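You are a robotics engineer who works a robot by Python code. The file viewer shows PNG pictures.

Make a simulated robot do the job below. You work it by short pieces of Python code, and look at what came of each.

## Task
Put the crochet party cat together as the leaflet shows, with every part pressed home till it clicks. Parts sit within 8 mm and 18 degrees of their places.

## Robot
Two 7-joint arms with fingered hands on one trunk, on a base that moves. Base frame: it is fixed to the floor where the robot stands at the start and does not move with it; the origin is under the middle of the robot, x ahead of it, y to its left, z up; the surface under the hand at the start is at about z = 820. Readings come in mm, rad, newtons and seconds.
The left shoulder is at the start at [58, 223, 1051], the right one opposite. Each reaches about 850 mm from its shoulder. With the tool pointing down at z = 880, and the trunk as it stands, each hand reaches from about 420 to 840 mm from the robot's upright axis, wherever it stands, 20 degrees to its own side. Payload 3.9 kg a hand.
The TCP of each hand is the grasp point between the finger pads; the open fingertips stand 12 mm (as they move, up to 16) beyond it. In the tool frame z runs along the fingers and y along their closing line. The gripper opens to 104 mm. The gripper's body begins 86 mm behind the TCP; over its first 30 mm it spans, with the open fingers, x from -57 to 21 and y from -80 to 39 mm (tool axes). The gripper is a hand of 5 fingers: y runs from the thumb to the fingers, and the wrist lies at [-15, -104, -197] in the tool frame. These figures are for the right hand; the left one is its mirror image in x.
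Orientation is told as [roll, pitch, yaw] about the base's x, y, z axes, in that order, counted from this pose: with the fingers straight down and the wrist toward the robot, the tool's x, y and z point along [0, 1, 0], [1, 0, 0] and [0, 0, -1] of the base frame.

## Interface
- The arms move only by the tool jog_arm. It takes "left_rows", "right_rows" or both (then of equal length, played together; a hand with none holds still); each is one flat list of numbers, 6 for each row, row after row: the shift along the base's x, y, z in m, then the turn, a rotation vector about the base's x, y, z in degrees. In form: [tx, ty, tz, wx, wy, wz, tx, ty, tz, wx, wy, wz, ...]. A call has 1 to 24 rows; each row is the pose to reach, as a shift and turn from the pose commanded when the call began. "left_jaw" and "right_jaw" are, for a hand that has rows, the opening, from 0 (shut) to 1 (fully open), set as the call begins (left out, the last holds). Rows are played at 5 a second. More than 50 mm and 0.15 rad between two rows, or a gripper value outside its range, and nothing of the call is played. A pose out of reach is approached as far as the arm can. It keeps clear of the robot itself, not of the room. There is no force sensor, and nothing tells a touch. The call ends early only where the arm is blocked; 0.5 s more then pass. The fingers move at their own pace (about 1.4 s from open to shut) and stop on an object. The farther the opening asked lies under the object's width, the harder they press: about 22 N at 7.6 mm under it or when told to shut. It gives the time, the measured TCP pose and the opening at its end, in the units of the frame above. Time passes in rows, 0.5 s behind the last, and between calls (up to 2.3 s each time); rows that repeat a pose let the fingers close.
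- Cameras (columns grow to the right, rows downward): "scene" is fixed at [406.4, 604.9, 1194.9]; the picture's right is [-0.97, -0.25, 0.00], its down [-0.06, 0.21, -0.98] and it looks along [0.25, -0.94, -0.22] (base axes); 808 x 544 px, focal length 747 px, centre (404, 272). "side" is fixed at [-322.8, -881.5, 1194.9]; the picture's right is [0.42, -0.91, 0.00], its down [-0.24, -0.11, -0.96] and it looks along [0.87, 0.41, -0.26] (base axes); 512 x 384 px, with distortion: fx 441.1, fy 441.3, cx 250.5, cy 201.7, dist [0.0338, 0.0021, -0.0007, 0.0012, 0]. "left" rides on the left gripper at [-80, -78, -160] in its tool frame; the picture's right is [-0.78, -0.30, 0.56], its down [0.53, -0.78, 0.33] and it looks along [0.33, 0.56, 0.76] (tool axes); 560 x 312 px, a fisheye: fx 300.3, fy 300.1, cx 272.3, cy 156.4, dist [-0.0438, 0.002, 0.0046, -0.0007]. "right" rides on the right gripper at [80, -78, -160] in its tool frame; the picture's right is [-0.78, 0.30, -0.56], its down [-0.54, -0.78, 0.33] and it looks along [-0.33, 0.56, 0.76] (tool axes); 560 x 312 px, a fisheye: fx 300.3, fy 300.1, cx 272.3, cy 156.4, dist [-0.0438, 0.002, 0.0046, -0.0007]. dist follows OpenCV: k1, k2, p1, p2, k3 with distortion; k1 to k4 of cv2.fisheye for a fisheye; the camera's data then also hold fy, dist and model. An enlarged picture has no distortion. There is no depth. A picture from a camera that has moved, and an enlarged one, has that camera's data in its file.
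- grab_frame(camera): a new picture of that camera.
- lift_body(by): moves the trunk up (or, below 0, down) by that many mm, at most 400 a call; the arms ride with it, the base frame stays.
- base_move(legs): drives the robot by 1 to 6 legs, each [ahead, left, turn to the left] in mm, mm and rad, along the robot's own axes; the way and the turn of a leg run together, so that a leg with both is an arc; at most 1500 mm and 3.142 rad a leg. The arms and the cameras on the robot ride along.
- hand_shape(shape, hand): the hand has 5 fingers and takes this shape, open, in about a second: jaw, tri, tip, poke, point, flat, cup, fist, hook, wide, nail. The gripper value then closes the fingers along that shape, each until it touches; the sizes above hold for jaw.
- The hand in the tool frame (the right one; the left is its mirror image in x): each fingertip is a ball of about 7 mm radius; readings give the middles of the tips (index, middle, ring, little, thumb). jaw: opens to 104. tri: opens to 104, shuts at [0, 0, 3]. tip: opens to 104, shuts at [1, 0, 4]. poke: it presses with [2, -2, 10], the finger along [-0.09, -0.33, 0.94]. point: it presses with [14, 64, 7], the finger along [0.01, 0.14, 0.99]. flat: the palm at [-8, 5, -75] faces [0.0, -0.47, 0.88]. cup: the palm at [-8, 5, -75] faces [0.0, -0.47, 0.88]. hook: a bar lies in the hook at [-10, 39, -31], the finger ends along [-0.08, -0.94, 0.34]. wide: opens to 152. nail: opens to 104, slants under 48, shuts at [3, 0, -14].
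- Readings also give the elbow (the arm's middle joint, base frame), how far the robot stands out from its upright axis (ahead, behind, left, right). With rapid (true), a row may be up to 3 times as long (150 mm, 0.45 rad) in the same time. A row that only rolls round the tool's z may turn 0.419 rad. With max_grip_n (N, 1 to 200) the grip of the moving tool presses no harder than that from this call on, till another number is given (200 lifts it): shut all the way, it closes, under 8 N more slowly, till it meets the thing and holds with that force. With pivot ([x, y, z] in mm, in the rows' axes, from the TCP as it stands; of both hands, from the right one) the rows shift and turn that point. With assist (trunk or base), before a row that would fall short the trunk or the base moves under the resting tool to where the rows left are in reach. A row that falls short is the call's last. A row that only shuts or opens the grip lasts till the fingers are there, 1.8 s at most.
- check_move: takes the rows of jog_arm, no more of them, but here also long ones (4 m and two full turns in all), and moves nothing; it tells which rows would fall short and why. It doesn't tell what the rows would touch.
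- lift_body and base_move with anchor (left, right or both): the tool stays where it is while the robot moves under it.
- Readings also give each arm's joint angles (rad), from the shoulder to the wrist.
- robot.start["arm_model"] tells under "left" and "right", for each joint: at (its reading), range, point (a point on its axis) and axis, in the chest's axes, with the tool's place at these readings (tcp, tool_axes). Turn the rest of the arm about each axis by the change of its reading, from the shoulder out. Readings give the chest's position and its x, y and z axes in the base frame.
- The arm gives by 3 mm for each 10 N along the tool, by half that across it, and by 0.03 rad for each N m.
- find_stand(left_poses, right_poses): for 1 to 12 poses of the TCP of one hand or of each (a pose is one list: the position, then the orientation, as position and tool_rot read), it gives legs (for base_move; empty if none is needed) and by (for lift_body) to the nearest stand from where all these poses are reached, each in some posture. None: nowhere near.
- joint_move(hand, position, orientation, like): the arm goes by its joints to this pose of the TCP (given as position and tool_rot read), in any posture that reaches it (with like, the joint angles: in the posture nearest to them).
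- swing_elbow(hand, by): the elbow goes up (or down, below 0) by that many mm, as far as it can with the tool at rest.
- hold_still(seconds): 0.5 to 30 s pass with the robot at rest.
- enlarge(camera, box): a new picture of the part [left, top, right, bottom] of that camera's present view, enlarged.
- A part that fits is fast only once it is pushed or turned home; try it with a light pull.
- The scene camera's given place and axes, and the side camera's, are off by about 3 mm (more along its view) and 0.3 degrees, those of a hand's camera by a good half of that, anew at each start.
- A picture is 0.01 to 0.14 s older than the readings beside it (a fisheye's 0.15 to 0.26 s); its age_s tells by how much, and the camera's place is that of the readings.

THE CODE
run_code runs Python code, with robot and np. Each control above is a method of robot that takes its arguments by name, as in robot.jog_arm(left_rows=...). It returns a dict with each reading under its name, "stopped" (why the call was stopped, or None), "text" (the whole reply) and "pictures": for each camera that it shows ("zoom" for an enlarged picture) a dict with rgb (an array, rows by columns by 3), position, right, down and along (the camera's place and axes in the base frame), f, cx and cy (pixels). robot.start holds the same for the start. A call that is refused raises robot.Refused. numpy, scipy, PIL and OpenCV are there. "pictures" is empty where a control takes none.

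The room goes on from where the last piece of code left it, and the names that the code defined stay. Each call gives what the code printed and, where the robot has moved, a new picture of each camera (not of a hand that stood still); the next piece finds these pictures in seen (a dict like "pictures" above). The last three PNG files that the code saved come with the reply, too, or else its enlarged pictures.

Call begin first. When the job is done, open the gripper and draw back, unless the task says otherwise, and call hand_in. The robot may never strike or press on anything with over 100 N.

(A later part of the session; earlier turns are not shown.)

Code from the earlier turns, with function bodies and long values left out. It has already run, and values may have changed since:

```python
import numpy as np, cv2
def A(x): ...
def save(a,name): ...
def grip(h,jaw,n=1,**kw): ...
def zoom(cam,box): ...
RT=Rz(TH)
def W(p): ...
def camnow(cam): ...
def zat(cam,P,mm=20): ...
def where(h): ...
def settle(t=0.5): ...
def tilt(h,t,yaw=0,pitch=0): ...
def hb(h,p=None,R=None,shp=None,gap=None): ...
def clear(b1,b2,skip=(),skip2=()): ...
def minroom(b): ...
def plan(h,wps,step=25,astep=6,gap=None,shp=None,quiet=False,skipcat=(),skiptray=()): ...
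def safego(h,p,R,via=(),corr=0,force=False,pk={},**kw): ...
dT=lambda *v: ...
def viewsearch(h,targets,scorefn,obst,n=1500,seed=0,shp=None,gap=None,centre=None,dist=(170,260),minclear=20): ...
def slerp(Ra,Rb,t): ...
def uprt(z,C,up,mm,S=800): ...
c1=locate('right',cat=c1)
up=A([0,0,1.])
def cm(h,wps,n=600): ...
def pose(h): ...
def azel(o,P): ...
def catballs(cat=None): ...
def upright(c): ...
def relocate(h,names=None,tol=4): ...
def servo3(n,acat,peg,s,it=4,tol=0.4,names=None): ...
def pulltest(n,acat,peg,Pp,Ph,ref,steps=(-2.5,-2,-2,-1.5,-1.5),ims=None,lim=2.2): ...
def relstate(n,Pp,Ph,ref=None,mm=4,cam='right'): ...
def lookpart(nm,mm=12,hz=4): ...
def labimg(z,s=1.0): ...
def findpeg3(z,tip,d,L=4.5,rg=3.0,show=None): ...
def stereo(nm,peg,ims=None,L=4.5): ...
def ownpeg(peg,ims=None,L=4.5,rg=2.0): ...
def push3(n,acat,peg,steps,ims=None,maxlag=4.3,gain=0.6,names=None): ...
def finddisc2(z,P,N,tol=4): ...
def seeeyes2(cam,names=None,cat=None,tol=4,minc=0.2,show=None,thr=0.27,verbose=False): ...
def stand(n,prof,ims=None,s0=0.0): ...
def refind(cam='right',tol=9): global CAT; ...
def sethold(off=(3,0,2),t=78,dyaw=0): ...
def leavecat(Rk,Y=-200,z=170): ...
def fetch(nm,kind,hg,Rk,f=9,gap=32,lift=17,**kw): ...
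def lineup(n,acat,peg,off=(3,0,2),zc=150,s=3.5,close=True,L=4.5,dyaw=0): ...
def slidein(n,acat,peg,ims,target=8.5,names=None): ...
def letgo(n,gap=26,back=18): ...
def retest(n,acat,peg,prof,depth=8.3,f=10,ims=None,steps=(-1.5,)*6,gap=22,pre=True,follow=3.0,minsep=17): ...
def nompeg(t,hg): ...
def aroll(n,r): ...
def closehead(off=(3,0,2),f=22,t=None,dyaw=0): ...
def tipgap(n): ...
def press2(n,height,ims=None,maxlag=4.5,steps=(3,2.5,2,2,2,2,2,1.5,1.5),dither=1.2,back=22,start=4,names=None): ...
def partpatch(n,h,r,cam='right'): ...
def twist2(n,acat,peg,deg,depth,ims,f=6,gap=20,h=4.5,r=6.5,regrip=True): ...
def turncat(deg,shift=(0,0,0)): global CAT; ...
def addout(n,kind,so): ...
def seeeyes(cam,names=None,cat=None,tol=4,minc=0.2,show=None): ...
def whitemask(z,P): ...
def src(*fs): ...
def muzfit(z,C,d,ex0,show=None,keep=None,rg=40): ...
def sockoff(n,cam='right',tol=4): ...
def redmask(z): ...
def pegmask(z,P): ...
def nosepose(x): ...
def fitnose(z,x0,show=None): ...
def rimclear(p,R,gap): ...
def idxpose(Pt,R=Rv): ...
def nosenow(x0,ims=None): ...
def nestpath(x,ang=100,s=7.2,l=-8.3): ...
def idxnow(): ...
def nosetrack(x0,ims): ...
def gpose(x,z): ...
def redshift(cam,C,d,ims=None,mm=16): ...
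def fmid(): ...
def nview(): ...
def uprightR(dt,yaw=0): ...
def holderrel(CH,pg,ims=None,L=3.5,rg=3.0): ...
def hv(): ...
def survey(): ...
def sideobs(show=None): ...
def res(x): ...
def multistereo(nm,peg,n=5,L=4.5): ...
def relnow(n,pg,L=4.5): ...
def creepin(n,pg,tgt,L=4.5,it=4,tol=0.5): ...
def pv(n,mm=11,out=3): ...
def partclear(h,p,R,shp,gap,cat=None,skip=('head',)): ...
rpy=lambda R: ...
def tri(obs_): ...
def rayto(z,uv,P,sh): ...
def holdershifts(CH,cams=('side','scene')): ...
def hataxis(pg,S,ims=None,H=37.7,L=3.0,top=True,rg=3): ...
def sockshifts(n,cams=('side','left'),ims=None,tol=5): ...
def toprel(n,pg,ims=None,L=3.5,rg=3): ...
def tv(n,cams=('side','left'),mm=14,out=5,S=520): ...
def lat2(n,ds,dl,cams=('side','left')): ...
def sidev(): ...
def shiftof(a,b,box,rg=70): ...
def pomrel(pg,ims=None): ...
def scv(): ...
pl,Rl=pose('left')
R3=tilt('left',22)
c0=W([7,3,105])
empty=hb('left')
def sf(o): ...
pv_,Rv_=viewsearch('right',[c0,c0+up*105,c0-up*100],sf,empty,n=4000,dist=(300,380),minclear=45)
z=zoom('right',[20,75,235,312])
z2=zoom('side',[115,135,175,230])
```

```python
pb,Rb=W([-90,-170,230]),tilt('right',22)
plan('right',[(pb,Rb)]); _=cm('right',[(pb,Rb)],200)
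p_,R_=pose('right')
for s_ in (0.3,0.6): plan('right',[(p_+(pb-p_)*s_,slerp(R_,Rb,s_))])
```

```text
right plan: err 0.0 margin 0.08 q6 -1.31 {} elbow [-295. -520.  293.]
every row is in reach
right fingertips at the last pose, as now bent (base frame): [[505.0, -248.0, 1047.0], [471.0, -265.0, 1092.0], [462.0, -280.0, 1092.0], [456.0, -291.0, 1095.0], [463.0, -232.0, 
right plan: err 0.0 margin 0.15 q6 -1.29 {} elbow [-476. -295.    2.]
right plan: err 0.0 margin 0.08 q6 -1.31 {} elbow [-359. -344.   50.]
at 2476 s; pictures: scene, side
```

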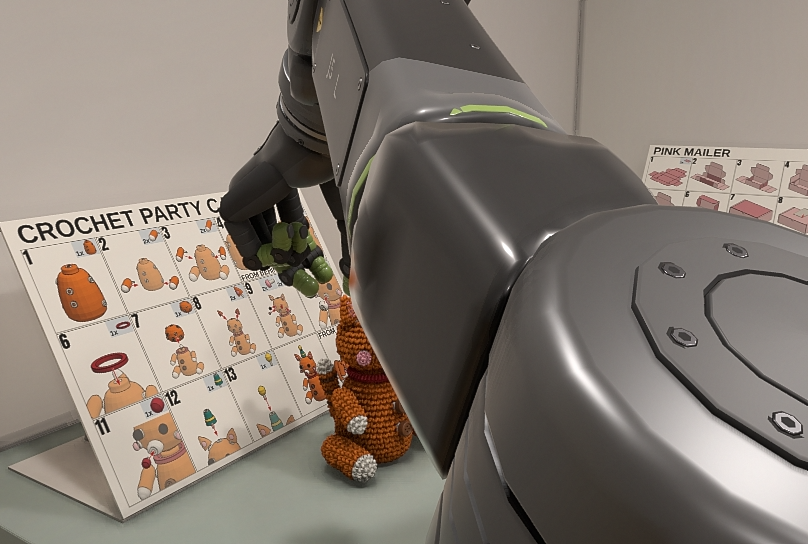

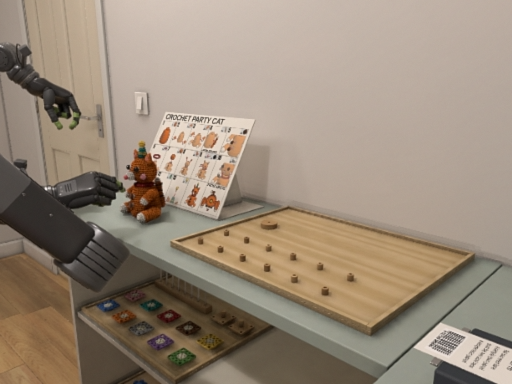

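```python
safego('right',pb,Rb,step=20,astep=6); where('right')
Rt2=tilt('left',5); safego('left',W([30,60,310]),Rt2,step=25,astep=7); where('left')
c1=W([7,3,90]); print(azel(A(camnow('left')['position']),c1))
z=zat('left',c1,120); save(uprt(z,c1,RT@A([1,0,0.]),115,S=800)['rgb'],'a.png')
```

```text
right plan: err 0.0 margin 0.08 q6 -1.31 {} elbow [-295. -520.  293.]
right T [ -88.3 -170.   231.9] gap 28.5 cmd err [ 1.7 -0.   1.9] 0.1 elbow [-279. -486.  226.] q [1.203, 0.663, -0.723, 2.105, 1.018, -1.662, 1.225]
left plan: err 0.0 margin 0.50 q6 -1.35 {} elbow [-252.  308.  387.]
left T [ 30.6  58.2 309.1] gap 18.8 cmd err [ 0.6 -1.8 -0.9] 0.3 elbow [-239.  293.  347.] q [1.677, 0.49, -1.04, 1.464, 1.077, -1.651, 0.845]
(np.float64(193.8038647412298), np.float64(82.1542258203526), np.float64(390.5061829306429))
at 2482 s; pictures: scene, right, left, side, a.png
```

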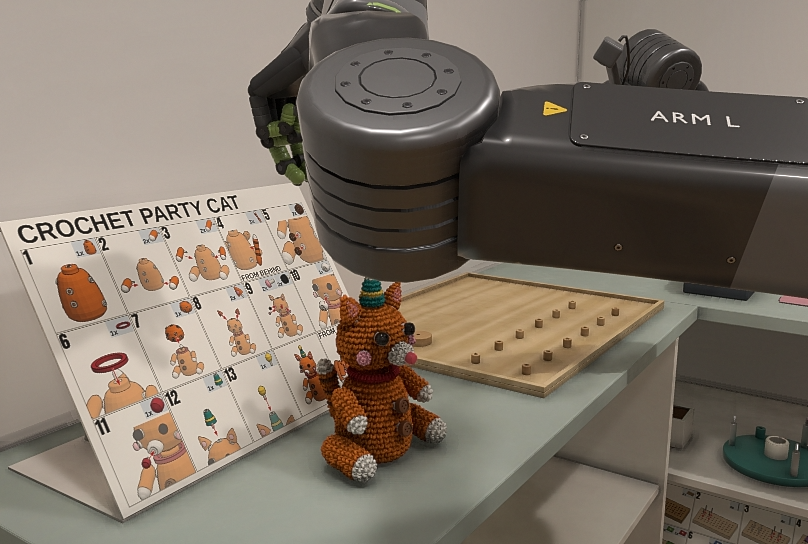

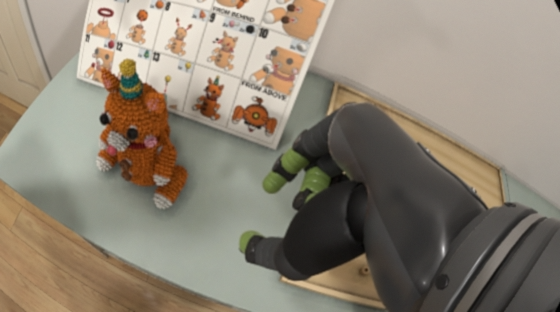

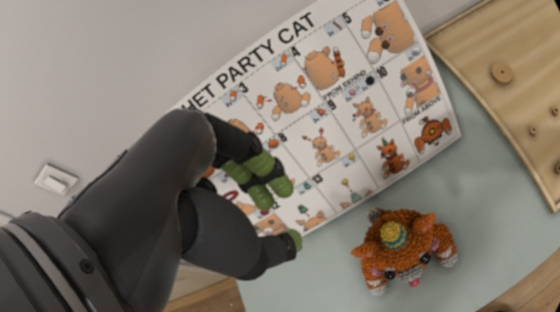

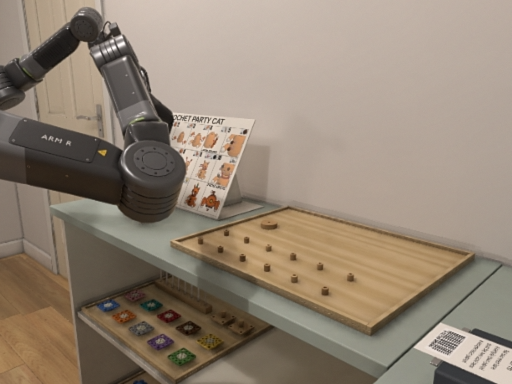

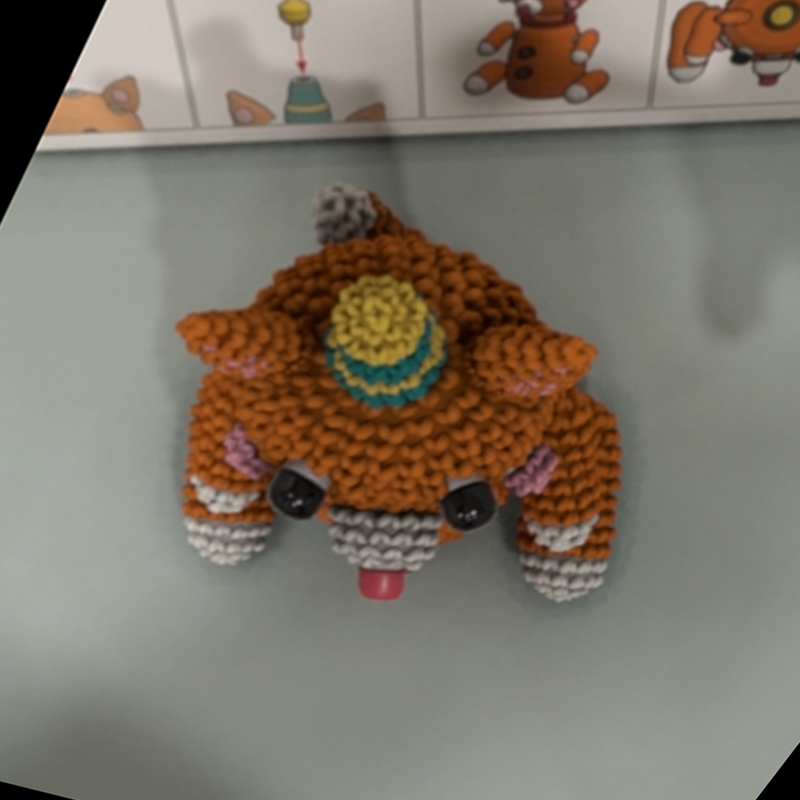

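```python
safego('left',W([-100,210,300]),tilt('left',22),step=25,astep=7)
safego('right',W([-100,-230,290]),tilt('right',22),step=25,astep=7)
grip('left',1.0,n=3); grip('right',1.0,n=3); settle(3.0); where('left'); where('right')
print({h:(clear(hb(h),catballs()),minroom(hb(h))) for h in ('left','right')})
c0=W([7,3,105]); save(uprt(zat('right',c0,125),c0,up,122,S=800)['rgb'],'a.png')
```

```text
left plan: err 0.0 margin 0.45 q6 -1.36 {} elbow [-414.  458.  328.]
right plan: err 0.0 margin 0.41 q6 -1.39 {} elbow [-336. -559.  340.]
left T [-100.1  212.7  298.3] gap 103.1 cmd err [-0.1  2.7 -1.7] 0.3 elbow [-405.  449.  304.] q [1.344, 1.18, -0.688, 1.934, 1.511, -1.464, 0.808]
right T [ -98.2 -229.4  287.6] gap 96.9 cmd err [ 1.8  0.6 -2.4] 0.1 elbow [-295. -518.  257.] q [1.272, 0.785, -0.581, 2.075, 1.211, -1.724, 1.126]
{'left': ((189.3, 'f0t', 'earP'), 269.8), 'right': ((209.8, 'f0t', 'earM'), 272.3)}
at 2498 s; pictures: scene, right, left, side, a.png
```

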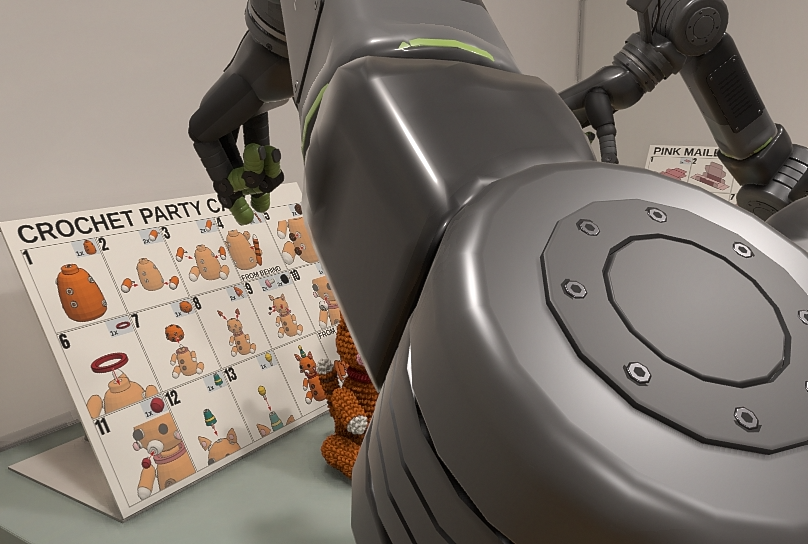

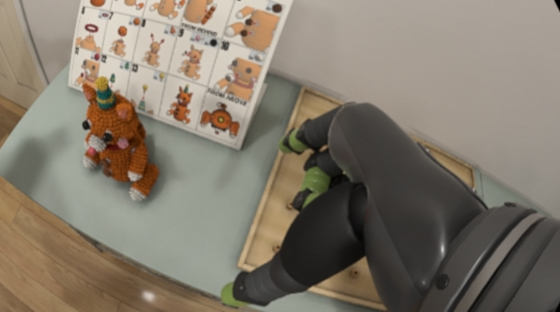

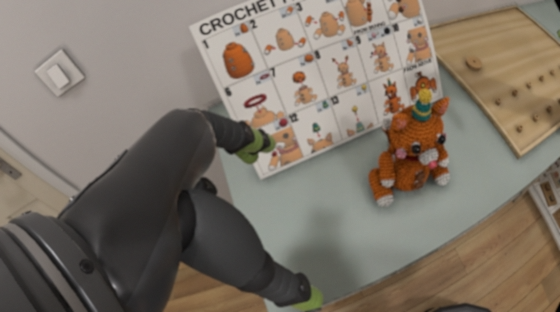

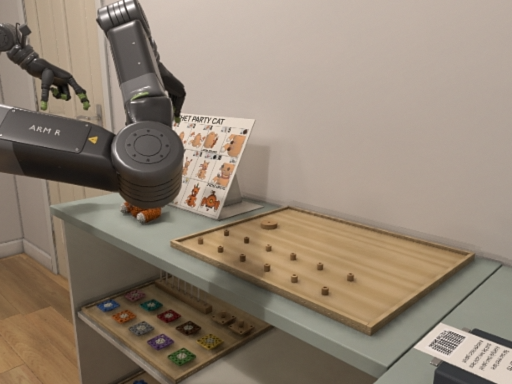

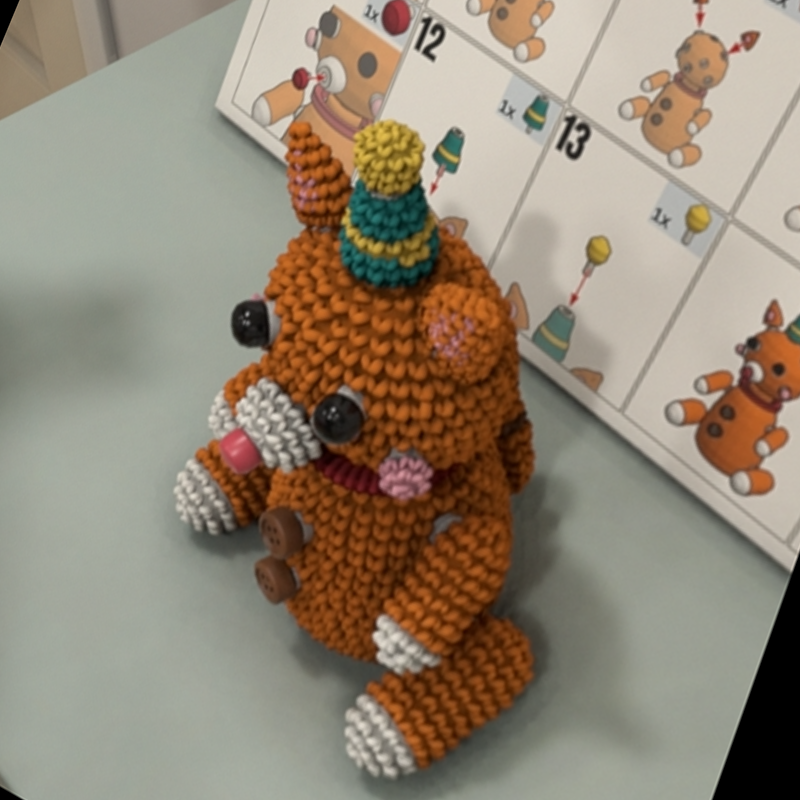

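Request:
hand_in()

```text
Handed in.
```

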